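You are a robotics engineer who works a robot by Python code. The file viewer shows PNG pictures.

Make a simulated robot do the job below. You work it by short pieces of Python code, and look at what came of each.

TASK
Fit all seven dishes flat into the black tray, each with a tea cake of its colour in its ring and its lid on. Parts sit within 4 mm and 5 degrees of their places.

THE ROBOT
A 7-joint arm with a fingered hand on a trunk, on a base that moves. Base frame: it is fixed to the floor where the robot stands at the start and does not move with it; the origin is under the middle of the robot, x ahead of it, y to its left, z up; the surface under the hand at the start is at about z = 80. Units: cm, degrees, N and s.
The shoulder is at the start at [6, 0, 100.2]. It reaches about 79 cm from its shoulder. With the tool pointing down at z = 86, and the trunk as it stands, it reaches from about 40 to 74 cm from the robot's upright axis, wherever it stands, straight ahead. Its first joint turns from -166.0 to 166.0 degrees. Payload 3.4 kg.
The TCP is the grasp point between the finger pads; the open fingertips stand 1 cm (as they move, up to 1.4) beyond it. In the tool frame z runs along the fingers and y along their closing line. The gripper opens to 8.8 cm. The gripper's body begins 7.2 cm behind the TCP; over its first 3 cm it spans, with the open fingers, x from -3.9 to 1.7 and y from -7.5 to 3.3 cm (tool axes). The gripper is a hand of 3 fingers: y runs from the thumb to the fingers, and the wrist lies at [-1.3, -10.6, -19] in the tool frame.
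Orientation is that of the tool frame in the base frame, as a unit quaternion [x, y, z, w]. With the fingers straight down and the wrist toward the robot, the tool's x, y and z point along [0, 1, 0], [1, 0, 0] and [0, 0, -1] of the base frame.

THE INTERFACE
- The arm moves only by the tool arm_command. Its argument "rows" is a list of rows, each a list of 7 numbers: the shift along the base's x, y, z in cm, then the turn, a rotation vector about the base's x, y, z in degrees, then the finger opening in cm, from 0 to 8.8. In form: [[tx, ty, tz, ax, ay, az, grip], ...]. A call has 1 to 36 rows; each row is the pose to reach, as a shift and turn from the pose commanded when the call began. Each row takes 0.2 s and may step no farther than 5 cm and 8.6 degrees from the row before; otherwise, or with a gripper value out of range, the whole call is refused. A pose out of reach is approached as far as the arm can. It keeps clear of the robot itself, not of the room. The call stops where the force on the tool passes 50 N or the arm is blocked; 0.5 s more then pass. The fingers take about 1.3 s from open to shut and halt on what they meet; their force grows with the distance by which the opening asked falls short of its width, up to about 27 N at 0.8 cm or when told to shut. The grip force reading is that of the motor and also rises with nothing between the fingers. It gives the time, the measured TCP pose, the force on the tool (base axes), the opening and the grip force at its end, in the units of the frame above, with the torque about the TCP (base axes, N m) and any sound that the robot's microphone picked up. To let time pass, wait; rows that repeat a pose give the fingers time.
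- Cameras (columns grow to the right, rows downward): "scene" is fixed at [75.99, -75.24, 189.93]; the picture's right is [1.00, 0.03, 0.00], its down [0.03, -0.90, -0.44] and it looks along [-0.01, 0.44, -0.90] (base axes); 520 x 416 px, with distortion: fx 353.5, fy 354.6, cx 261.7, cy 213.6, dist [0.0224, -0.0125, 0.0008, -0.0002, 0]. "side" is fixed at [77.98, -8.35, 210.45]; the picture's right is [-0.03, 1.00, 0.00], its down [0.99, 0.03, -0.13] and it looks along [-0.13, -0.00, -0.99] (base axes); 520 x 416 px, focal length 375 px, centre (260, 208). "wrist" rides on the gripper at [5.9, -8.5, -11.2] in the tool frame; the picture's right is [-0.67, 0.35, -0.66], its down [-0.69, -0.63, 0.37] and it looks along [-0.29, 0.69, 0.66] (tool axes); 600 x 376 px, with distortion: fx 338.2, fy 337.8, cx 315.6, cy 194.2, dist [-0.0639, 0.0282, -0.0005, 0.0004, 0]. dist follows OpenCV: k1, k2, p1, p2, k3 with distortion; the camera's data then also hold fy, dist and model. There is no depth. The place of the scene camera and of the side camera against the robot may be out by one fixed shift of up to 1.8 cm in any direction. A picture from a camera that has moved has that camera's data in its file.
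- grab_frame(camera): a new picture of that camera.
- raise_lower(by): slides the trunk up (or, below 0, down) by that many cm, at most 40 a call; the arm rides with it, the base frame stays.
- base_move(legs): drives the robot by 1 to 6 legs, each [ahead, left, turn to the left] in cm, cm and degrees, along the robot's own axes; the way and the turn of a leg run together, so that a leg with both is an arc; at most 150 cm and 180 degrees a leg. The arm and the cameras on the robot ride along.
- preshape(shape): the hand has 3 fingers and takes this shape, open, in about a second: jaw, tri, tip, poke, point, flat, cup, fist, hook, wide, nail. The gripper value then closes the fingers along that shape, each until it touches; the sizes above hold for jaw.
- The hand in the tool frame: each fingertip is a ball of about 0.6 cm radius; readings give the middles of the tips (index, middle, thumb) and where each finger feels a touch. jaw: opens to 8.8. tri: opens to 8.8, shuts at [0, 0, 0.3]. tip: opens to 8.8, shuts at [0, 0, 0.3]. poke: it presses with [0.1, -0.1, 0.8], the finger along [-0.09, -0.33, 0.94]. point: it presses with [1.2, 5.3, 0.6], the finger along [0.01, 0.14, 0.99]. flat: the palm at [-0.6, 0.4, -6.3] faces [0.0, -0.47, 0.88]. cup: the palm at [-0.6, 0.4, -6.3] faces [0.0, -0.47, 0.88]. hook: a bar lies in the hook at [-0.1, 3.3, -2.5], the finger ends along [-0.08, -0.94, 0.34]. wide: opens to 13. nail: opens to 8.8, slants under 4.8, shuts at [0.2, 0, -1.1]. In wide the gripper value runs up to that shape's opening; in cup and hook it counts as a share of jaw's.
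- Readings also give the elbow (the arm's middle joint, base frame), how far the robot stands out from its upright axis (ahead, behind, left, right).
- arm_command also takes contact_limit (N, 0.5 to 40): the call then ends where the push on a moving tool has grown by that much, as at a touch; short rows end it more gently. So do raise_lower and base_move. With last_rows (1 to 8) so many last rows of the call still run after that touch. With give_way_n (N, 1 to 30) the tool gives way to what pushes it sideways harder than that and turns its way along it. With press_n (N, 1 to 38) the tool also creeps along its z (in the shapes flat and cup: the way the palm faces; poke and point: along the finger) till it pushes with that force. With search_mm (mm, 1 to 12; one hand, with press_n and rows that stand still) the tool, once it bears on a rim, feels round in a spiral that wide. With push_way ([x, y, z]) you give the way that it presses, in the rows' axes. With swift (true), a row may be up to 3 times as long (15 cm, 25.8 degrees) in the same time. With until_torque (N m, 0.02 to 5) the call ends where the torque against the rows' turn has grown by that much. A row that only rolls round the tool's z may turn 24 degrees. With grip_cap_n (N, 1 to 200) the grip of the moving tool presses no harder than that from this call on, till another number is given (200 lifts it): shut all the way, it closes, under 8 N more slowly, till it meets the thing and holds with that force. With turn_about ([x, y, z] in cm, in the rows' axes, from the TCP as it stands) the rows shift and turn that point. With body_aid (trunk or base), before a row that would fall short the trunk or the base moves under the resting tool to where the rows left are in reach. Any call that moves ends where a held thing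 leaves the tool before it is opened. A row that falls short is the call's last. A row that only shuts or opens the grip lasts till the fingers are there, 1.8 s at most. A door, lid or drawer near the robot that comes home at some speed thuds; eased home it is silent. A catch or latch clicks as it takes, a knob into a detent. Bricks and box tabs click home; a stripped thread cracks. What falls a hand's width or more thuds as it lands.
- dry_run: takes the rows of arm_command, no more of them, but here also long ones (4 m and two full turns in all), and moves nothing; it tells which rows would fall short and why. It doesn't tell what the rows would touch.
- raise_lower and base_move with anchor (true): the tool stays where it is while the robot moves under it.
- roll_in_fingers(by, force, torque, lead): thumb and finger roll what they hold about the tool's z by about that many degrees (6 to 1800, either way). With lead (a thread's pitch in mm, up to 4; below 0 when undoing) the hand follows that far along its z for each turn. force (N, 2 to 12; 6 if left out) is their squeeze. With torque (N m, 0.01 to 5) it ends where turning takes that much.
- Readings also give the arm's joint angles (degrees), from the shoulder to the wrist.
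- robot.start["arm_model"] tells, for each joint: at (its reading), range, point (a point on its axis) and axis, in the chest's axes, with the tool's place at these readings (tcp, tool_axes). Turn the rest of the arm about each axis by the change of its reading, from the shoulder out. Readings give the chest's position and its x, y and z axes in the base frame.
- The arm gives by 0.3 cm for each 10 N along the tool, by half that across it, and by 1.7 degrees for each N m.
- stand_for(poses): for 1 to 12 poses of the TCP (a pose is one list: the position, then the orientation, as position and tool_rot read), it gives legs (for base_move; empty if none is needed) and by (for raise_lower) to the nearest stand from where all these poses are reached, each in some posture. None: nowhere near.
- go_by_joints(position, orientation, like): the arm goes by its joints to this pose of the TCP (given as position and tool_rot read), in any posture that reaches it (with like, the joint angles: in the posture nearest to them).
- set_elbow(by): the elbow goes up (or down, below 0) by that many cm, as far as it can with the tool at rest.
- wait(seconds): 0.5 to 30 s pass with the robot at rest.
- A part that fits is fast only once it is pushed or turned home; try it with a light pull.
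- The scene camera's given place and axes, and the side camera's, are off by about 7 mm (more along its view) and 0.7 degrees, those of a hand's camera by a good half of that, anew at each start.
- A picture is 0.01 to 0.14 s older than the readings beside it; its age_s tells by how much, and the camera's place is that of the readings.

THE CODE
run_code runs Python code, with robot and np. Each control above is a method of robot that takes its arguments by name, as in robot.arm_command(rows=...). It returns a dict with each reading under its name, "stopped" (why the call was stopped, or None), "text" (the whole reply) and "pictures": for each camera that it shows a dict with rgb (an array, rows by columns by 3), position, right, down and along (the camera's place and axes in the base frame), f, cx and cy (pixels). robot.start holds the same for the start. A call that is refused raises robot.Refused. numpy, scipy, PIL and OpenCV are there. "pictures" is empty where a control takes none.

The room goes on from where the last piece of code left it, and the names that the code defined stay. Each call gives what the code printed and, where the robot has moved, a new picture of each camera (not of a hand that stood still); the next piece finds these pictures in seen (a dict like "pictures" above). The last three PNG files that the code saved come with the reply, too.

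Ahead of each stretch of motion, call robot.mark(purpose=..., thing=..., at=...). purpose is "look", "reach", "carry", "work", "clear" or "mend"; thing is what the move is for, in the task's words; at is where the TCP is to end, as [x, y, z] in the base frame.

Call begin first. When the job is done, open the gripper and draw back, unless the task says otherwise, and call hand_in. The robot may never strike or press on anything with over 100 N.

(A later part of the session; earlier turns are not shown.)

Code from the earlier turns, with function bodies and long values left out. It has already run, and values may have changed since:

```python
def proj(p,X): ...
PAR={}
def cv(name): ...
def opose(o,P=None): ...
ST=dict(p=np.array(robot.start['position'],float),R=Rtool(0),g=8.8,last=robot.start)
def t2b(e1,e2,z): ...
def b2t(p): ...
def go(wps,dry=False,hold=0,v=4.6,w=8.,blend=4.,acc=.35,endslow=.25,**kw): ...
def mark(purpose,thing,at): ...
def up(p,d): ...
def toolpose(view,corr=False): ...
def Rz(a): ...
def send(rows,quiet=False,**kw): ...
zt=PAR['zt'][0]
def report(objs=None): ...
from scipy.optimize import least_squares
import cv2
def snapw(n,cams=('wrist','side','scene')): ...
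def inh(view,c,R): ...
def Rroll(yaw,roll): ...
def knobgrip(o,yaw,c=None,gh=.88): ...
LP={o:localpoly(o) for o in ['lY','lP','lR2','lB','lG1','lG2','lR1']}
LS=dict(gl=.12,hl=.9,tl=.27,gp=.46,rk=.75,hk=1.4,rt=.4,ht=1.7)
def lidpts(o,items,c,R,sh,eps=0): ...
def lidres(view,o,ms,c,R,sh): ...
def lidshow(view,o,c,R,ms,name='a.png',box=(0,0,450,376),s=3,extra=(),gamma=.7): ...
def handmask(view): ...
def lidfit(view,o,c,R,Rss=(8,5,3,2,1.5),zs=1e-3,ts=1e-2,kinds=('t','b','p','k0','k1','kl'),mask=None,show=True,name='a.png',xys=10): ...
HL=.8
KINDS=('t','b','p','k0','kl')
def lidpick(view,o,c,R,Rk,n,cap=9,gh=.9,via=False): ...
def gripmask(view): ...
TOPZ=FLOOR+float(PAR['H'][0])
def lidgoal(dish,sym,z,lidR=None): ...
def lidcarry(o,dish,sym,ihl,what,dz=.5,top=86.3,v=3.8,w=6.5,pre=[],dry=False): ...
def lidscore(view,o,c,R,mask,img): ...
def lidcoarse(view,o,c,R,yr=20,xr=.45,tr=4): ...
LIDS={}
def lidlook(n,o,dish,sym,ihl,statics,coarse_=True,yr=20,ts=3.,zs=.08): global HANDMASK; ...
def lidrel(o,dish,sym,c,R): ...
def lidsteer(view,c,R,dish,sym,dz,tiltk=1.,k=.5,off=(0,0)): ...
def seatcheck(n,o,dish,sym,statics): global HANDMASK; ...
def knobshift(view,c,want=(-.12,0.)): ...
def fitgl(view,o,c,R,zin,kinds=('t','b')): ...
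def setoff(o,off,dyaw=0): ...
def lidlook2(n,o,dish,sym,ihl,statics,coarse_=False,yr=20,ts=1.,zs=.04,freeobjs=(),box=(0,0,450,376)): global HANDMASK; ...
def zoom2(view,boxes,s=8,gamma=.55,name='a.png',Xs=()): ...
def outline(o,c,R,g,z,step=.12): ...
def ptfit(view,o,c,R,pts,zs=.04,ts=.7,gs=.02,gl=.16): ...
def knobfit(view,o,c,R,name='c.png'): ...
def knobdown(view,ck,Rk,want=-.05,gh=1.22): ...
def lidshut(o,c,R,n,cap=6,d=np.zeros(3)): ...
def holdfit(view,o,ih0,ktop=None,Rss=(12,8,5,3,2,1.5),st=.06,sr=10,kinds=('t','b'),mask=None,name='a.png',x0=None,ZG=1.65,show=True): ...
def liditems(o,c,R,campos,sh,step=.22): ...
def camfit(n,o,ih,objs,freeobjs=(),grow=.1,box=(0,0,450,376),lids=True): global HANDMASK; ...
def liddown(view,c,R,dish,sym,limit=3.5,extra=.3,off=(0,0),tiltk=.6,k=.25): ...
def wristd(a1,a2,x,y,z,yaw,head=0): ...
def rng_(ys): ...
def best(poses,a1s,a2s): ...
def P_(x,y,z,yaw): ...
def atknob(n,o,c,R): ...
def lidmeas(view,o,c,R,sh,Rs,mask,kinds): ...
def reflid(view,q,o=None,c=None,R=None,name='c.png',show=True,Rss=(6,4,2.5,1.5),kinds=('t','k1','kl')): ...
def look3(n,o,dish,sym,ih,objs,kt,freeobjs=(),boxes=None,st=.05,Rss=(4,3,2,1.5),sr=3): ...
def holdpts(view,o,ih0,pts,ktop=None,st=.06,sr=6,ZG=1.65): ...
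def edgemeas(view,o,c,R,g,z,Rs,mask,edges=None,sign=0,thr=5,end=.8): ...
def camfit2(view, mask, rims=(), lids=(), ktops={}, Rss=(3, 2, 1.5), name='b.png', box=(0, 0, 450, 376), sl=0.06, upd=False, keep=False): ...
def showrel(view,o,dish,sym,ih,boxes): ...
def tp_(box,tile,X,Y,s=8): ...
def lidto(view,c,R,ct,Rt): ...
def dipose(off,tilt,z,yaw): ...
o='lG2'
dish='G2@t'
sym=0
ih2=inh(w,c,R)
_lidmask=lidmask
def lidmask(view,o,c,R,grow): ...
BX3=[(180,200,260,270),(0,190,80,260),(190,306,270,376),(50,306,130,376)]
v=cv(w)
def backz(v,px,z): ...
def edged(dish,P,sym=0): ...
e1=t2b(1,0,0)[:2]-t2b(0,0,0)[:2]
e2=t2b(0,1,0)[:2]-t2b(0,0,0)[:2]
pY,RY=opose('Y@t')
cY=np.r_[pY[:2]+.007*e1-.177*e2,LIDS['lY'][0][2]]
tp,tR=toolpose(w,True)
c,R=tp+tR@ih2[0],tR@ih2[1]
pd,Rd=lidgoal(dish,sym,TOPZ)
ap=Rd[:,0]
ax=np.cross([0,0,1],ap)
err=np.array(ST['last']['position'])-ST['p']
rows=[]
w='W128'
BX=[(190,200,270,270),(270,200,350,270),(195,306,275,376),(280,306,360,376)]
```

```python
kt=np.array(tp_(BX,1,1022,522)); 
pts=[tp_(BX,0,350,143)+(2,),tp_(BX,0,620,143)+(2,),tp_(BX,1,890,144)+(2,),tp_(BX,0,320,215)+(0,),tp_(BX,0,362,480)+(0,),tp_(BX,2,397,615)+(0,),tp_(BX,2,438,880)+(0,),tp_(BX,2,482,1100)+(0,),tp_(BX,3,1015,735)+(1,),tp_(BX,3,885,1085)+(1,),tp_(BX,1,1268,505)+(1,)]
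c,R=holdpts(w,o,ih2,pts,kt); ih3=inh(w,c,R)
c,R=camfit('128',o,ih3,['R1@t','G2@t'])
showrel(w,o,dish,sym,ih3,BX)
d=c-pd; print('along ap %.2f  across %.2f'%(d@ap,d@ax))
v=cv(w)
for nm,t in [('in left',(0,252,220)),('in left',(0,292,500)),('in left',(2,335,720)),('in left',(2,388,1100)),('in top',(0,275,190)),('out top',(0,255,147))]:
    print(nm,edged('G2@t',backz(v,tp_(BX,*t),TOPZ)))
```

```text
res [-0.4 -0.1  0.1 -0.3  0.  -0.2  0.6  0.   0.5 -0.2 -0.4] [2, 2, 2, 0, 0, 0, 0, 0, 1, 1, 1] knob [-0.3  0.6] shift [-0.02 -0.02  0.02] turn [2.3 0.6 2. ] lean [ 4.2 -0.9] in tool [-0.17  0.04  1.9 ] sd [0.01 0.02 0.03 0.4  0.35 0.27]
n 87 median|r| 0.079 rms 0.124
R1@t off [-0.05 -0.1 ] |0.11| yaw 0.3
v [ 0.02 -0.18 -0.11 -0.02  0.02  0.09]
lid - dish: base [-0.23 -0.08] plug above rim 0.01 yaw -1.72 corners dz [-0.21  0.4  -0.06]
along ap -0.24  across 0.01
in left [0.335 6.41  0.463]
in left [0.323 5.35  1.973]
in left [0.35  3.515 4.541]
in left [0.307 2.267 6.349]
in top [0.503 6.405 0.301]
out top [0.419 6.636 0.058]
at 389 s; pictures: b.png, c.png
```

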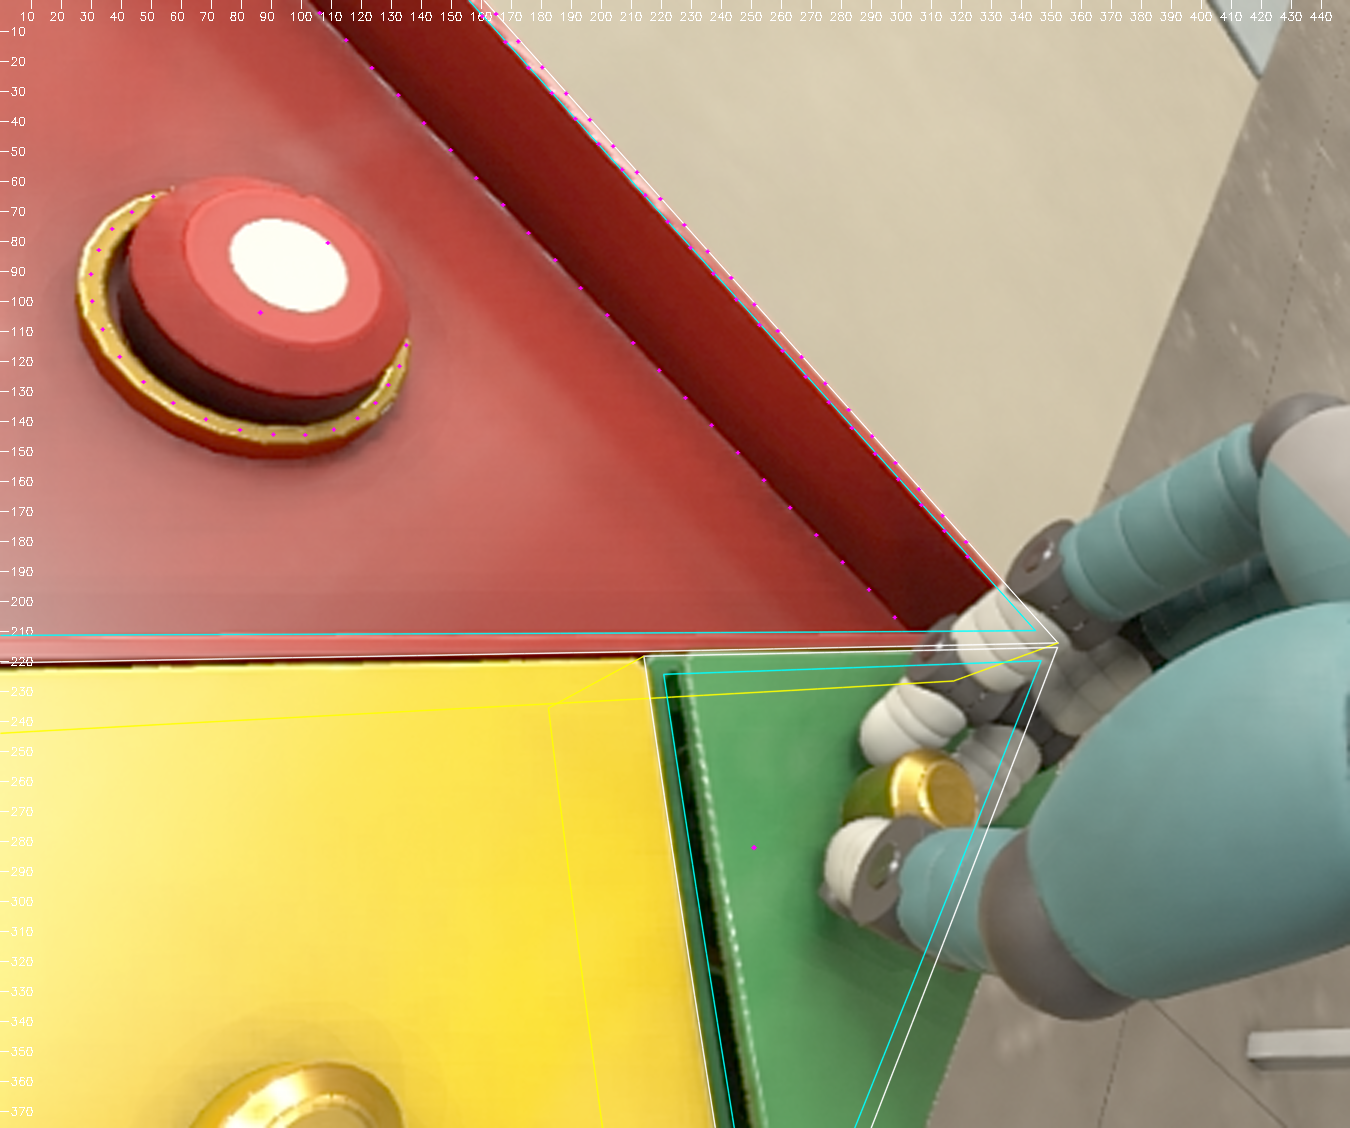

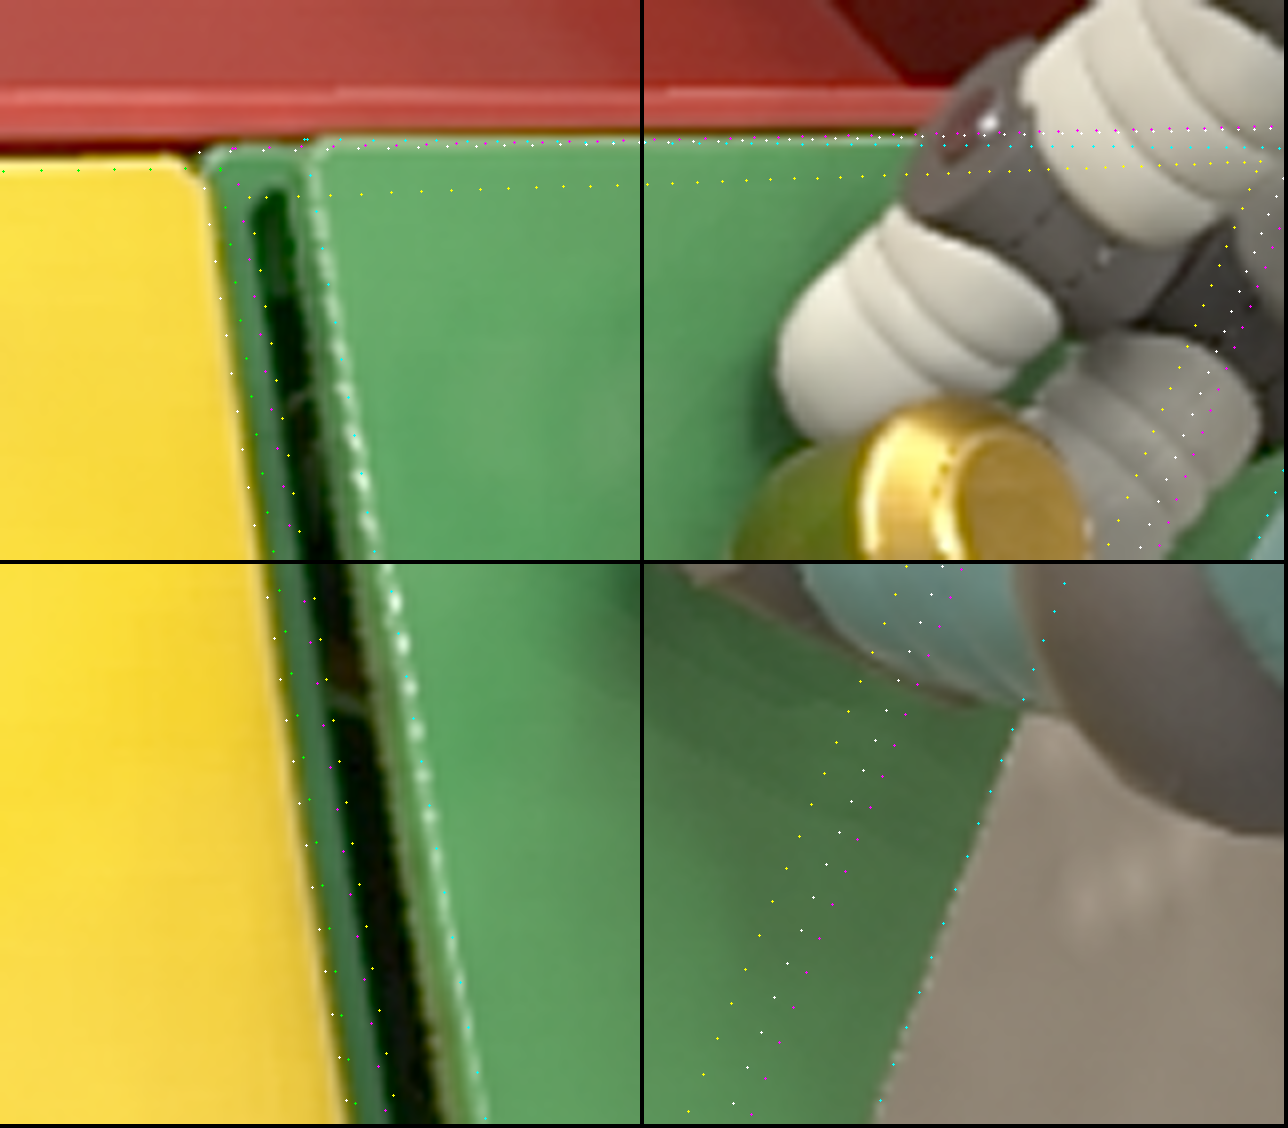

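```python
err=np.array(ST['last']['position'])-ST['p']; print(err)
rows=[]
for (off,tl,z,yw) in [(.2,4,-.0,-.6),(.08,4,-.04,-.2),(-.04,4,-.07,0),(-.04,2.2,-.32,0),(-.02,0,-.62,0),(-.02,0,-.85,0)]:
    ct,Rt=dipose(off,tl,z,yw); s,rv=lidto(w,c,R,ct,Rt); rows.append(list(s+err*[.5,.5,.7])+list(rv)+[0])
rows.append(rows[-1])
print(np.round(rows,2))
r=send(rows,contact_limit=3.5)
snapw('129'); w='W129'
zoom2(w,BX,name='a.png')
```

```text
[-0.04189361  0.00507362  0.24385948]
[[ 0.    0.09  0.15 -2.23 -0.49  1.27  0.  ]
 [ 0.11  0.13  0.11 -2.21 -0.49  1.67  0.  ]
 [ 0.22  0.18  0.08 -2.19 -0.49  1.87  0.  ]
 [ 0.17  0.15 -0.16 -1.57 -2.18  1.83  0.  ]
 [ 0.08  0.12 -0.45 -0.8  -4.24  1.79  0.  ]
 [ 0.08  0.12 -0.68 -0.8  -4.24  1.79  0.  ]
 [ 0.08  0.12 -0.68 -0.8  -4.24  1.79  0.  ]]
t 390.7 pos [50.34, -23.99, 85.93] F [-0.5, -0.5, 0.5] T [0.03, -0.02, 0.02] w 0.88 gf 6.1 tips [[0.49, 0.89, 0.39], [-0.85, 0.95, 0.28], [-0.04, -1.1, 0.43]] q [34.8, 36.2, -34.3, 128.9, -3.5, -14.8, 34.6] trunk 0.1 err [-0.1   0.08  0.24] [ 0.4  0.1 -0.1]
    None {'touch': [[0.25, 0.7, 0.3], [-0.74, 0.72, 0.3], [-0.08, -0.69, 0.38]]}
at 391 s; pictures: scene, wrist, side, a.png
```

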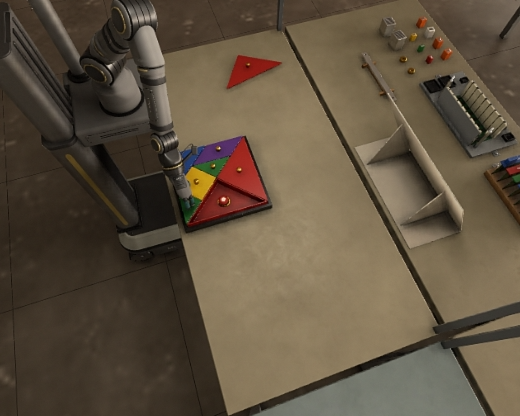

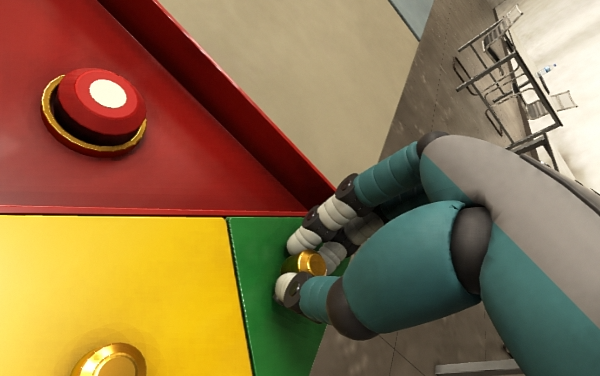

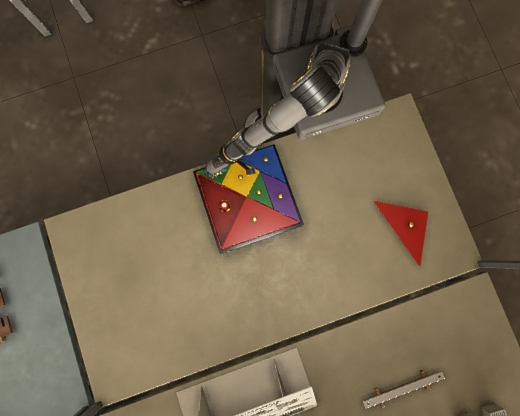

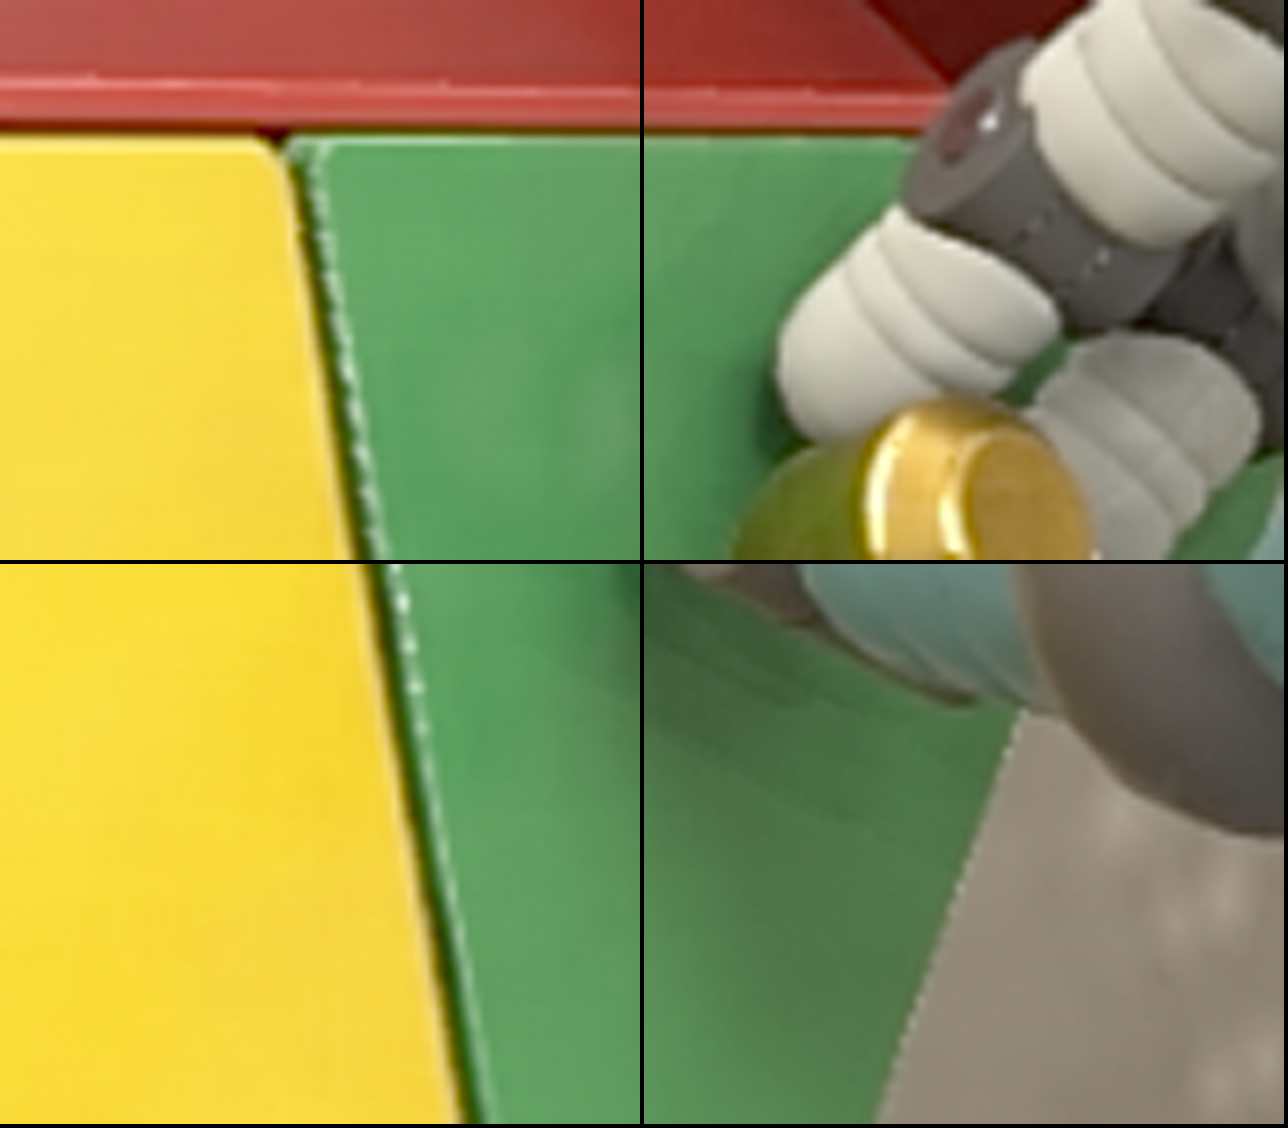

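```python
kt=np.array(tp_(BX,1,1026,522)); 
pts=[tp_(BX,0,360,143)+(2,),tp_(BX,0,620,143)+(2,),tp_(BX,1,890,144)+(2,),tp_(BX,0,322,215)+(0,),tp_(BX,0,362,460)+(0,),tp_(BX,2,402,605)+(0,),tp_(BX,2,442,880)+(0,),tp_(BX,2,486,1100)+(0,),tp_(BX,3,1015,735)+(1,),tp_(BX,3,885,1085)+(1,),tp_(BX,1,1272,505)+(1,)]
c,R=holdpts(w,o,ih3,pts,kt); ih4=inh(w,c,R)
c,R=camfit('129',o,ih4,['R1@t'])
showrel(w,o,dish,sym,ih4,BX)
d=c-pd; print('along ap %.2f  across %.2f'%(d@ap,d@ax))
```

```text
res [-0.3 -0.1  0.1 -0.1  0.1 -0.5  0.5 -0.   0.3 -0.3 -0.2] [2, 2, 2, 0, 0, 0, 0, 0, 1, 1, 1] knob [-0.5  0.6] shift [-0.02  0.02  0.01] turn [-0.2 -0.  -0. ] lean [-0.2 -0.1] in tool [-0.19  0.07  1.91] sd [0.01 0.03 0.03 0.41 0.35 0.25]
n 78 median|r| 0.079 rms 0.112
R1@t off [-0.05 -0.1 ] |0.11| yaw 0.3
v [ 0.02 -0.15 -0.1  -0.02  0.    0.15]
lid - dish: base [-0.05  0.07] plug above rim -0.56 yaw -0.28 corners dz [-0.55 -0.56 -0.57]
along ap -0.02  across 0.08
at 391 s; pictures: b.png, c.png
```

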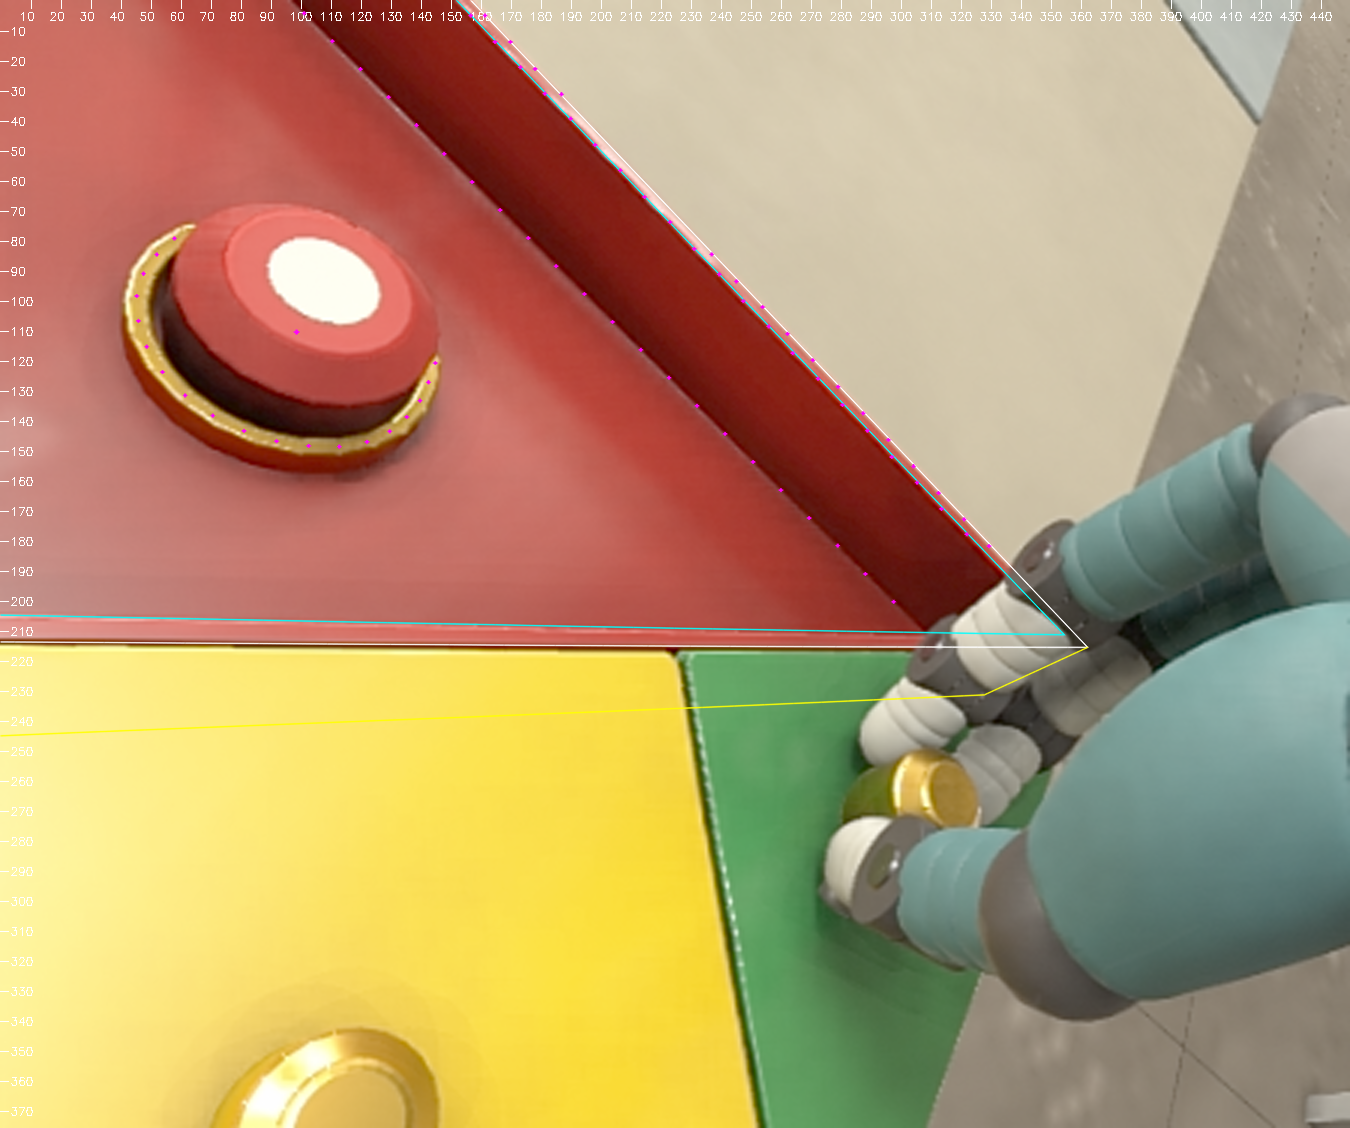

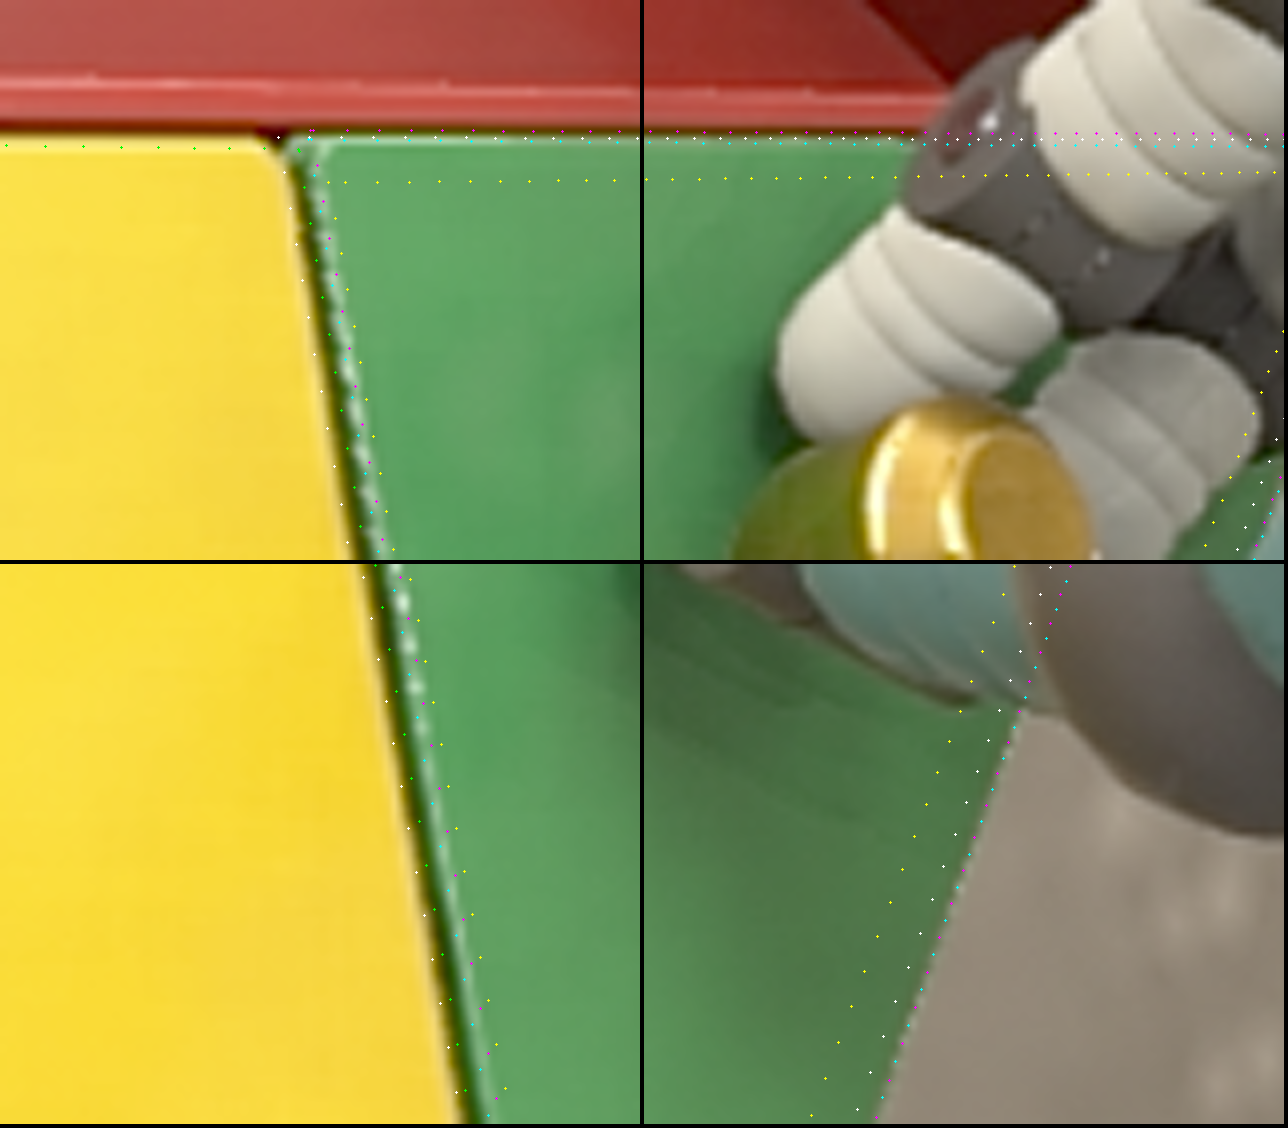

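```python
LIDS['lG2']=(np.r_[c[:2],TOPZ-.55],Rz(-.28)@Rd)
o='lR1'; pk,Rk=knobgrip(o,-62); print(pk,b2t(pk[:2]))
for (a,b,yaw) in [(-11,-7,-87),(-2,-1,-80),(7,7,-72),(14,18,-66),(20,32,-63),(26.5,49.7,-62)]:
    print(a,b,yaw,round(wristd(-29,32.7,a,b,89.3,yaw),1))
```

```text
[65.17449845 42.28599882 82.07703738] [26.68345621 49.75141148]
-11 -7 -87 31.0
-2 -1 -80 29.7
7 7 -72 30.2
14 18 -66 32.1
20 32 -63 38.0
26.5 49.7 -62 50.5
at 391 s; pictures: none, as the robot has not moved
```

```python
mark('clear','lid of a small green dish',np.r_[ST['p'][:2],89.3])
r=send([[0,0,0,0,0,0,2.6]])
p0,R0=ST['p'].copy(),ST['R'].copy()
W=[(np.r_[p0[:2],89.5],R0,2.8,2),(t2b(7,5,89.5),Rroll(-72,0),3.6,8),(t2b(21,30,89),Rroll(-64,0),3.6,8),(up(pk,5),Rk,3.6,2.5),(up(pk,3.3),Rk,3.6)]
rows=go(W,dry=True); t=robot.dry_run(rows=rows)['text']; print(len(rows),t[:200]); assert 'every row' in t
mark('reach','lid of a large red dish',pk)
r=go(W,hold=1)
snapw('130'); w='W130'
TOPONLY=False; c,R=opose(o); print(KINDS)
c,R,ms=lidfit(w,o,c,R,Rss=(12,8,5,3,2,1.5),kinds=KINDS)
ck=knobfit(w,o,c,R)
```

```text
t 392.0 pos [50.35, -24.0, 85.9] F [0.16, -0.17, 0.21] T [0.02, -0.01, 0.02] w 2.31 gf 0.1 tips [[0.52, 1.92, 0.44], [-0.86, 1.88, 0.33], [-0.02, -1.85, 0.24]] q [34.7, 36.3, -34.3, 128.8, -3.4, -14.8, 34.6] trunk 0.1 err [-0.09  0.07  0.21] [ 0.4  0.1 -0.1]
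19 every row is in reach
19 every row is in reach
fingertips at the last pose, as now bent (base frame): [[67.0, 41.4, 85.1], [66.1, 40.3, 85.2], [63.8, 43.5, 85.2]]
t 397.0 pos [65.53, 41.96, 85.27] F [-0.1, -0.1, 0.3] T [0.0, 0.02, 0.02] w 3.57 gf 0.0 tips [[0.65, 2.31, 0.37], [-0.92, 2.37, 0.28], [-0.07, -2.46, 0.24]] q [-61.6, 76.4, -56.1, 68.4, 21.4, 55.2, 85.8] trunk 0.1 err [ 0.36 -0.33 -0.11] [ 0.2 -0.1 -0. ]
('t', 'b', 'p', 'k0', 'kl')
lid [26.63 49.75] z 80.08 yaw 104.58 lean [ 0. -0.] med 0.19 in tool [-0.07 -0.46  5.08] rel yaw 166.71 {'t1': 61, 'b2': 74, 'k0': 15, 'kl': 5}
knob in tool [ 0.06 -0.6   5.08] 37
at 397 s; pictures: scene, wrist, side, a.png, c.png
```

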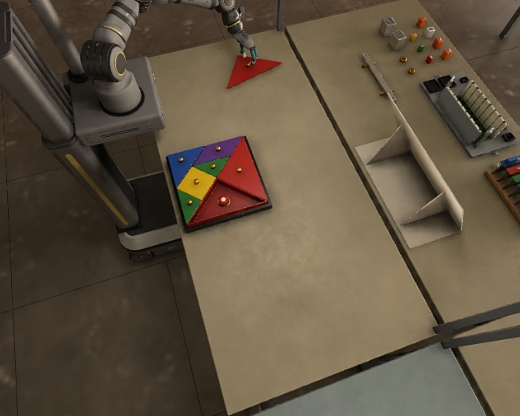

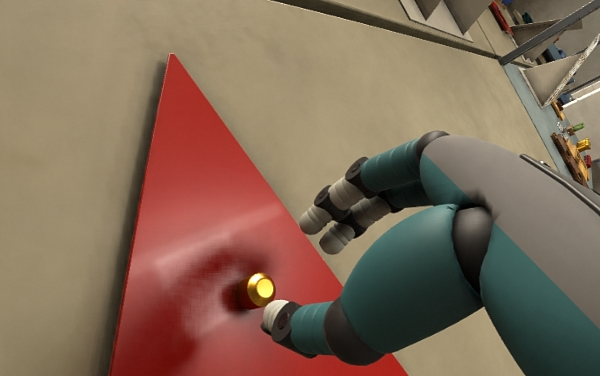

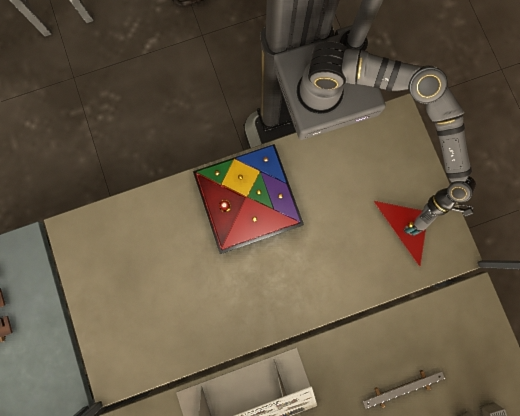

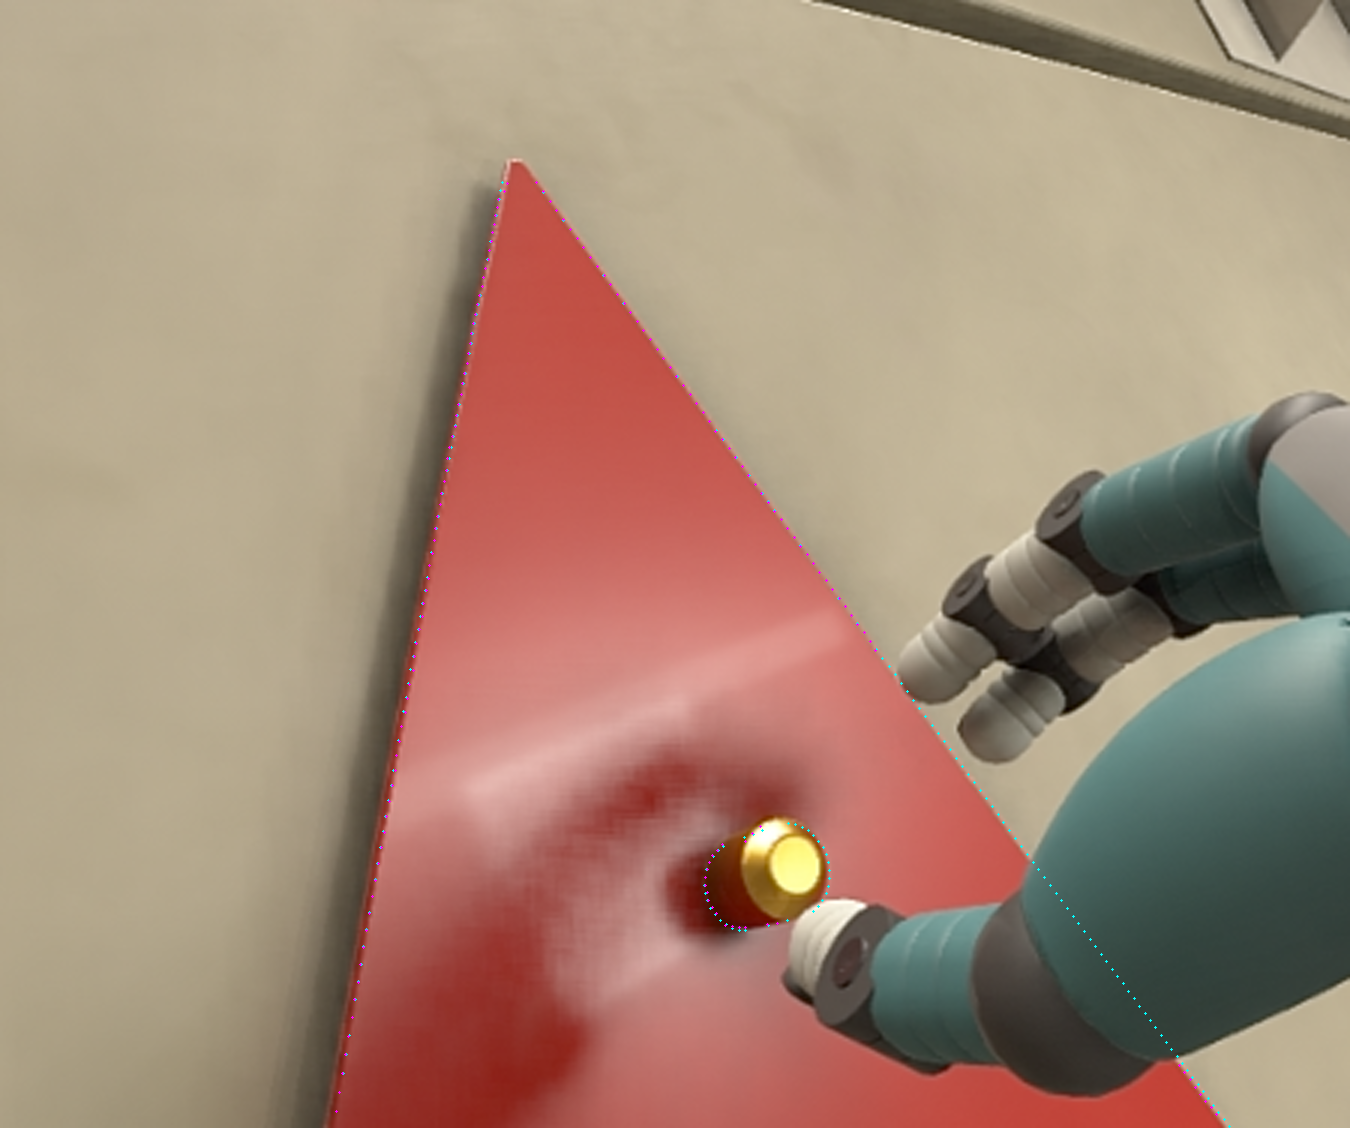

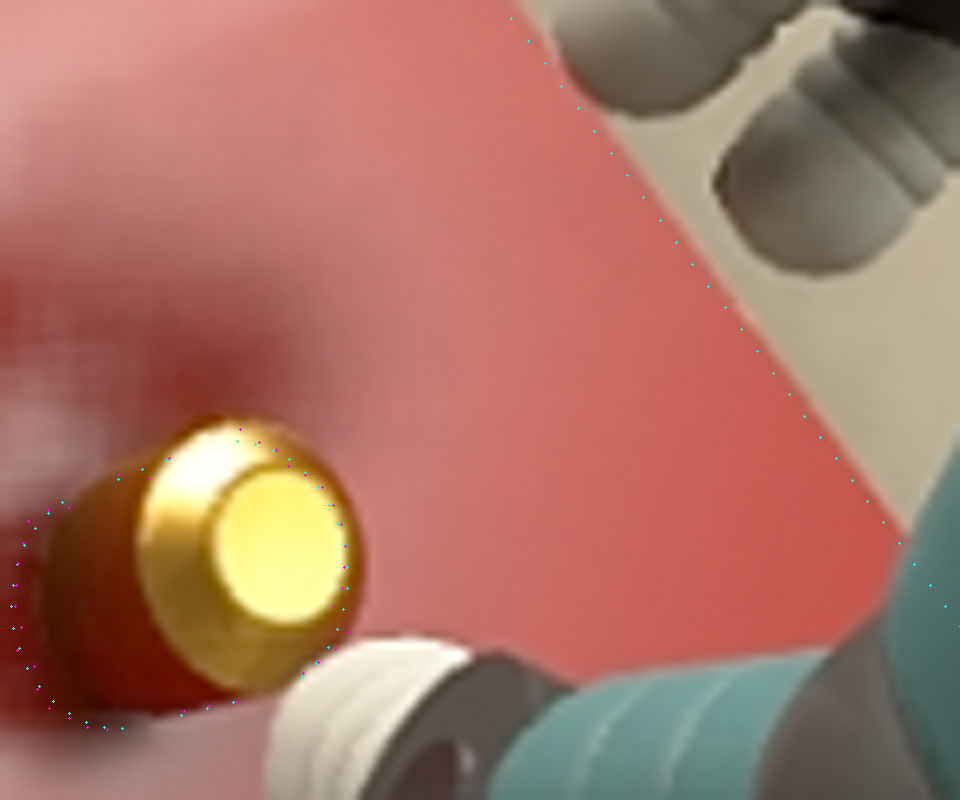

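```python
v=cv(w); tp,tR=toolpose(w,True)
P=backz(v,(264.5,287.6),zt+HL+LS['ht']); print(P,c, (tR.T@(np.r_[P,zt]-tp)).round(2))
ck=np.r_[(P+c[:2])/2,c[2]]
r=knobdown(w,ck,Rk,gh=1.2)
snapw('131'); w='W131'
TOPONLY=False
c,R,ms=lidfit(w,o,c,R,Rss=(8,5,3,2,1.5),kinds=('t','b','p'))
zoom2(w,[(260,225,340,295)],name='c.png',Xs=[(c+np.array([[.42*np.cos(a),.42*np.sin(a),HL+LS['ht']] for a in np.linspace(0,6.28,24)])@R.T,(255,255,255))])
```

```text
[65.17720666 42.3506041 ] [65.12132344 42.26425546 80.07700921] [ 0.03 -0.47  5.08]
t 398.9 pos [65.16, 42.29, 82.36] F [0.6, 0.4, 0.4] T [-0.03, -0.04, 0.02] w 3.13 gf 0.0 tips [[0.45, 2.08, 0.25], [-0.86, 2.17, 0.35], [-0.07, -2.05, 0.11]] q [-61.2, 80.1, -54.7, 66.3, 21.9, 54.0, 88.4] trunk 0.1 err [ 0.17 -0.22  0.11] [ 0.  -0.1 -0.2]
lid [26.68 49.69] z 80.08 yaw 104.46 lean [-0. -0.] med 0.19 in tool [-0.02  0.16  2.18] rel yaw 166.72 {'t1': 66, 'b2': 76}
at 399 s; pictures: scene, wrist, side, a.png, c.png
```

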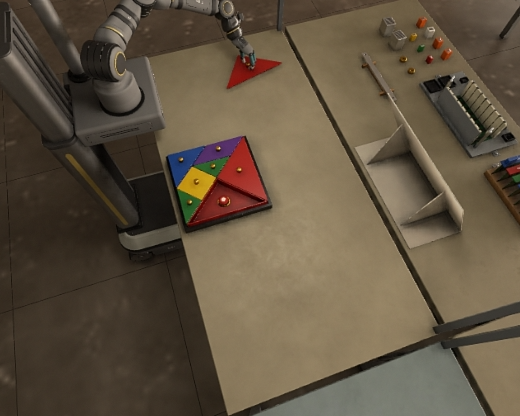

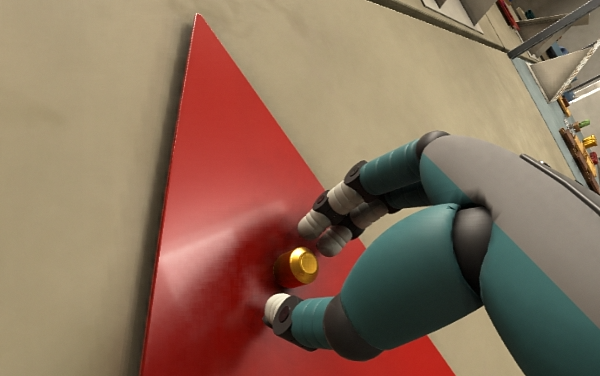

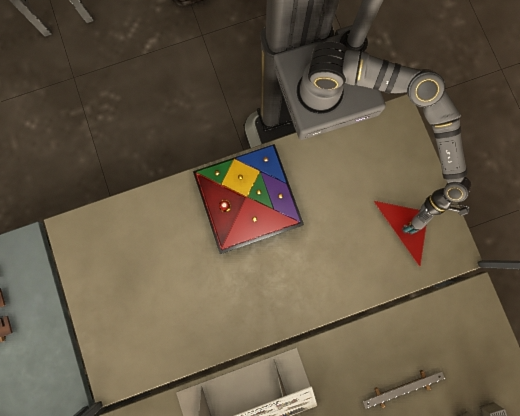

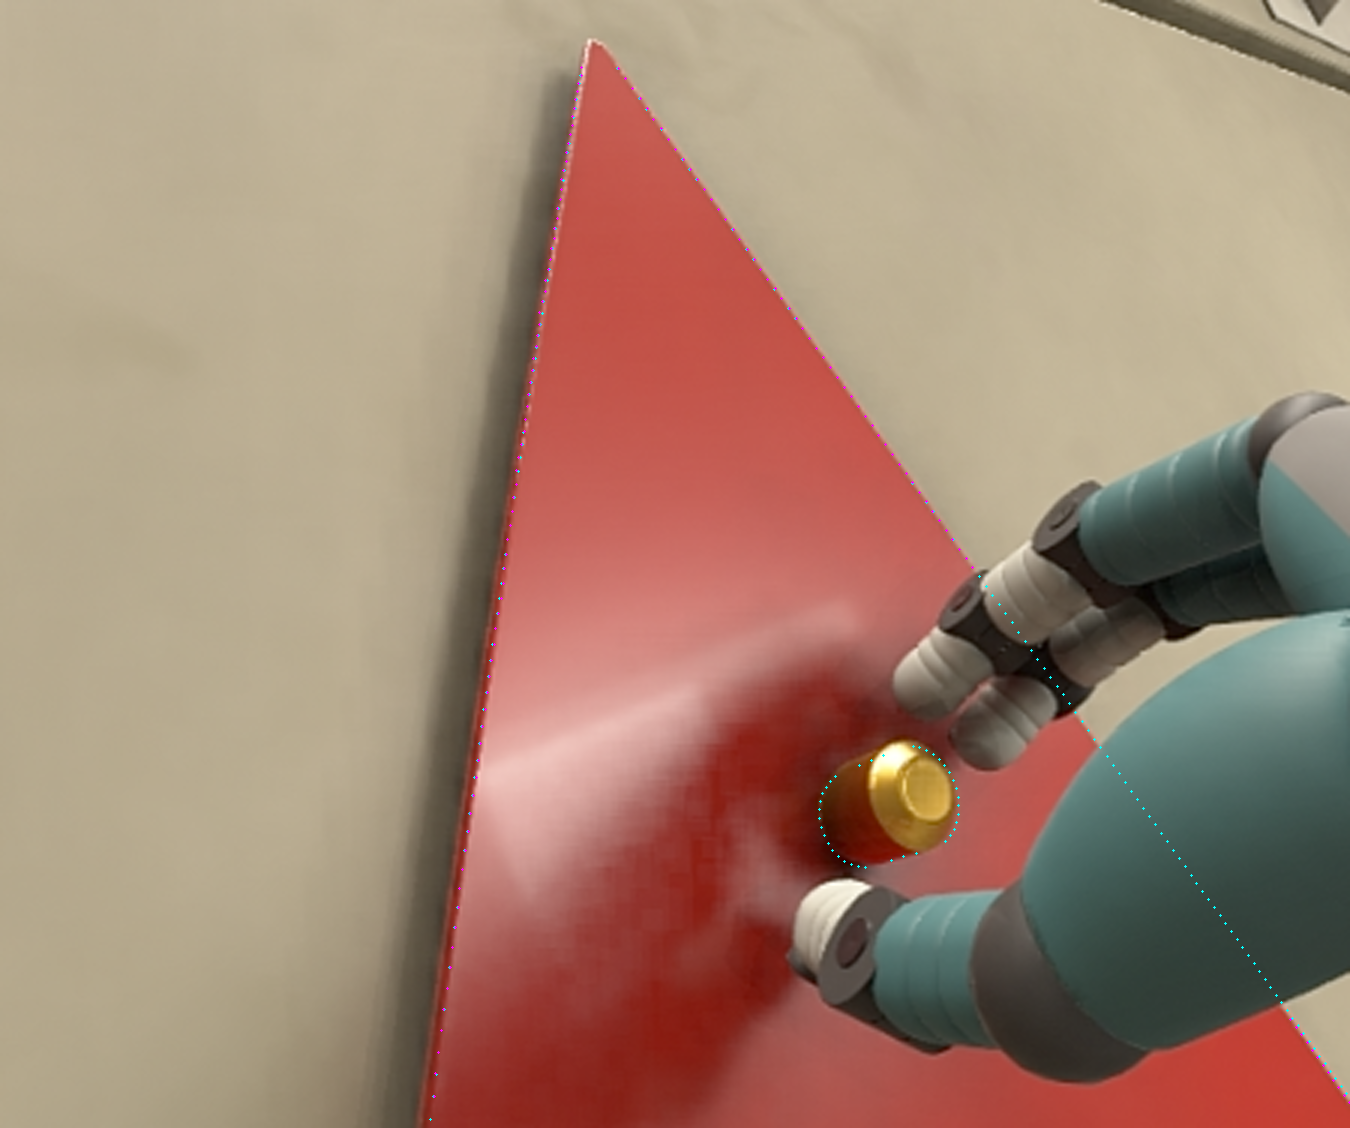

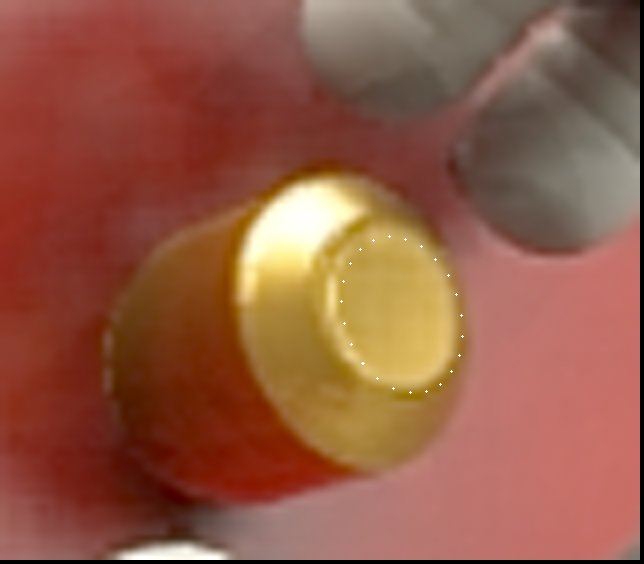

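```python
v=cv(w); tp,tR=toolpose(w,True)
P=backz(v,(260+390/8-.5,225+307/8-.5),zt+HL+LS['ht']); ck=np.r_[(P+c[:2])/2,c[2]]
d,k=knobshift(w,ck,(-.05,0.05)); d[2]=-.22
r=send([list(np.r_[d,0,0,0,2.6])]*2,contact_limit=5)
snapw('132',('wrist',)); w='W132'
c,R,ms=lidfit(w,o,c,R,Rss=(8,5,3,2,1.5),kinds=('t','b','p'),show=False)
tp,tR=toolpose(w,True); print((tR.T@(c-tp)).round(2))
zoom2(w,[(260,225,340,295)],name='c.png',Xs=[(c+np.array([[.42*np.cos(a),.42*np.sin(a),HL+LS['ht']] for a in np.linspace(0,6.28,24)])@R.T,(255,255,255))])
```

```text
knob in tool [0.03 0.15 2.18] shift [ 0.13 -0.01  0.  ]
t 399.8 pos [65.21, 42.43, 82.29] F [-0.3, -0.5, 0.7] T [0.03, -0.01, -0.01] w 2.64 gf 0.1 tips [[0.5, 2.02, 0.37], [-0.91, 1.95, 0.32], [0.02, -1.94, 0.19]] q [-60.8, 80.5, -54.6, 65.7, 22.0, 54.0, 88.4] trunk 0.1 err [ 0.09 -0.07  0.26] [ 0.  -0.1 -0.2]
[-0.07  0.12  2.1 ]
at 400 s; pictures: scene, wrist, side, c.png
```

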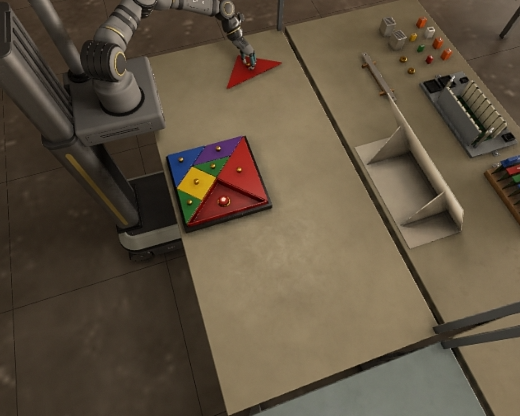

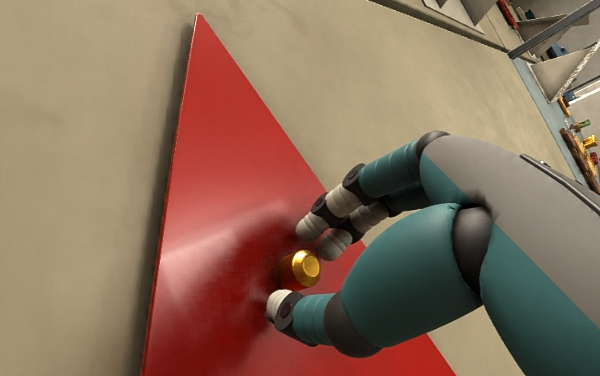

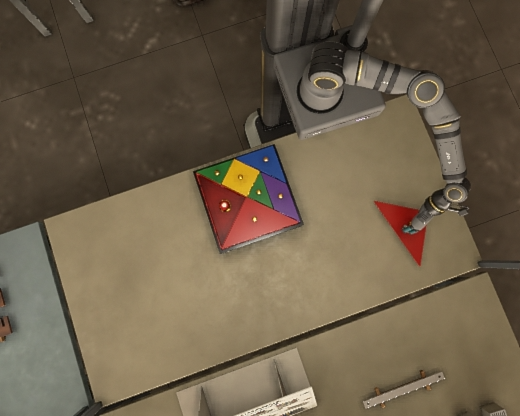

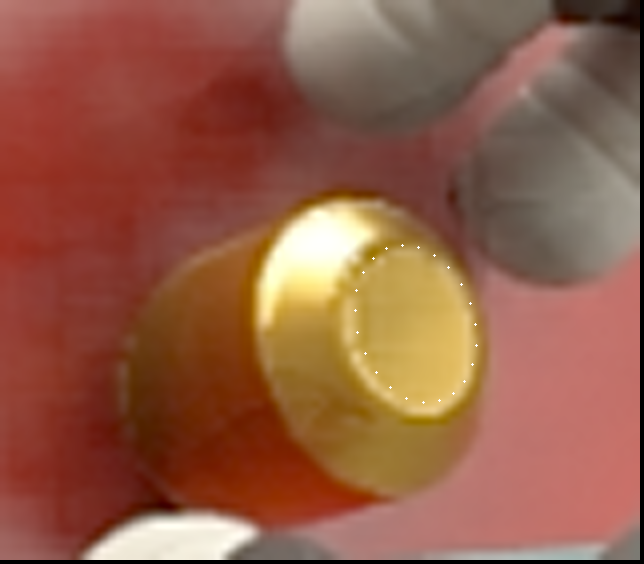

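```python
TOPONLY=True
ihl=lidshut(o,c,R,'133',7.5,d=np.array([0,0,-.14])); w='W133'
print(ihl)
tp,tR=toolpose(w); c,R=tp+tR@ihl[0],tR@ihl[1]
zoom2(w,[(260,225,340,295)],name='b.png',Xs=[(c+np.array([[.42*np.cos(a),.42*np.sin(a),HL+LS['ht']] for a in np.linspace(0,6.28,24)])@R.T,(255,255,255))])
```

```text
t 401.5 pos [65.15, 42.5, 82.08] F [-0.08, 0.17, 0.36] T [-0.04, -0.06, 0.06] w 0.96 gf 5.9 tips [[0.5, 1.01, 0.28], [-1.02, 0.96, 0.39], [0.01, -1.2, 0.21]] q [-60.7, 80.7, -54.5, 65.4, 22.0, 54.1, 88.6] trunk 0.1 err [0.03 0.   0.19] [ 0.  -0.1 -0.2]
    None {'touch': [[0.36, 0.7, 0.25], [-0.68, 0.58, 0.32], [-0.17, -0.86, 0.18]]}
lid [26.81 49.67] z 80.05 yaw 104.61 lean [-0.1 -0.3] med 0.09 in tool [-0.03  0.19  1.96] rel yaw 166.82 {'t1': 65, 't2': 76}
(array([-0.03023578,  0.18985038,  1.9594473 ]), array([[ 2.27977385e-01, -9.73664225e-01, -2.07080653e-03],
       [-9.73666289e-01, -2.27977970e-01,  4.79650897e-05],
       [-5.18800162e-04,  2.00533956e-03, -9.99997855e-01]]))
at 401 s; pictures: scene, wrist, side, c.png, b.png
```

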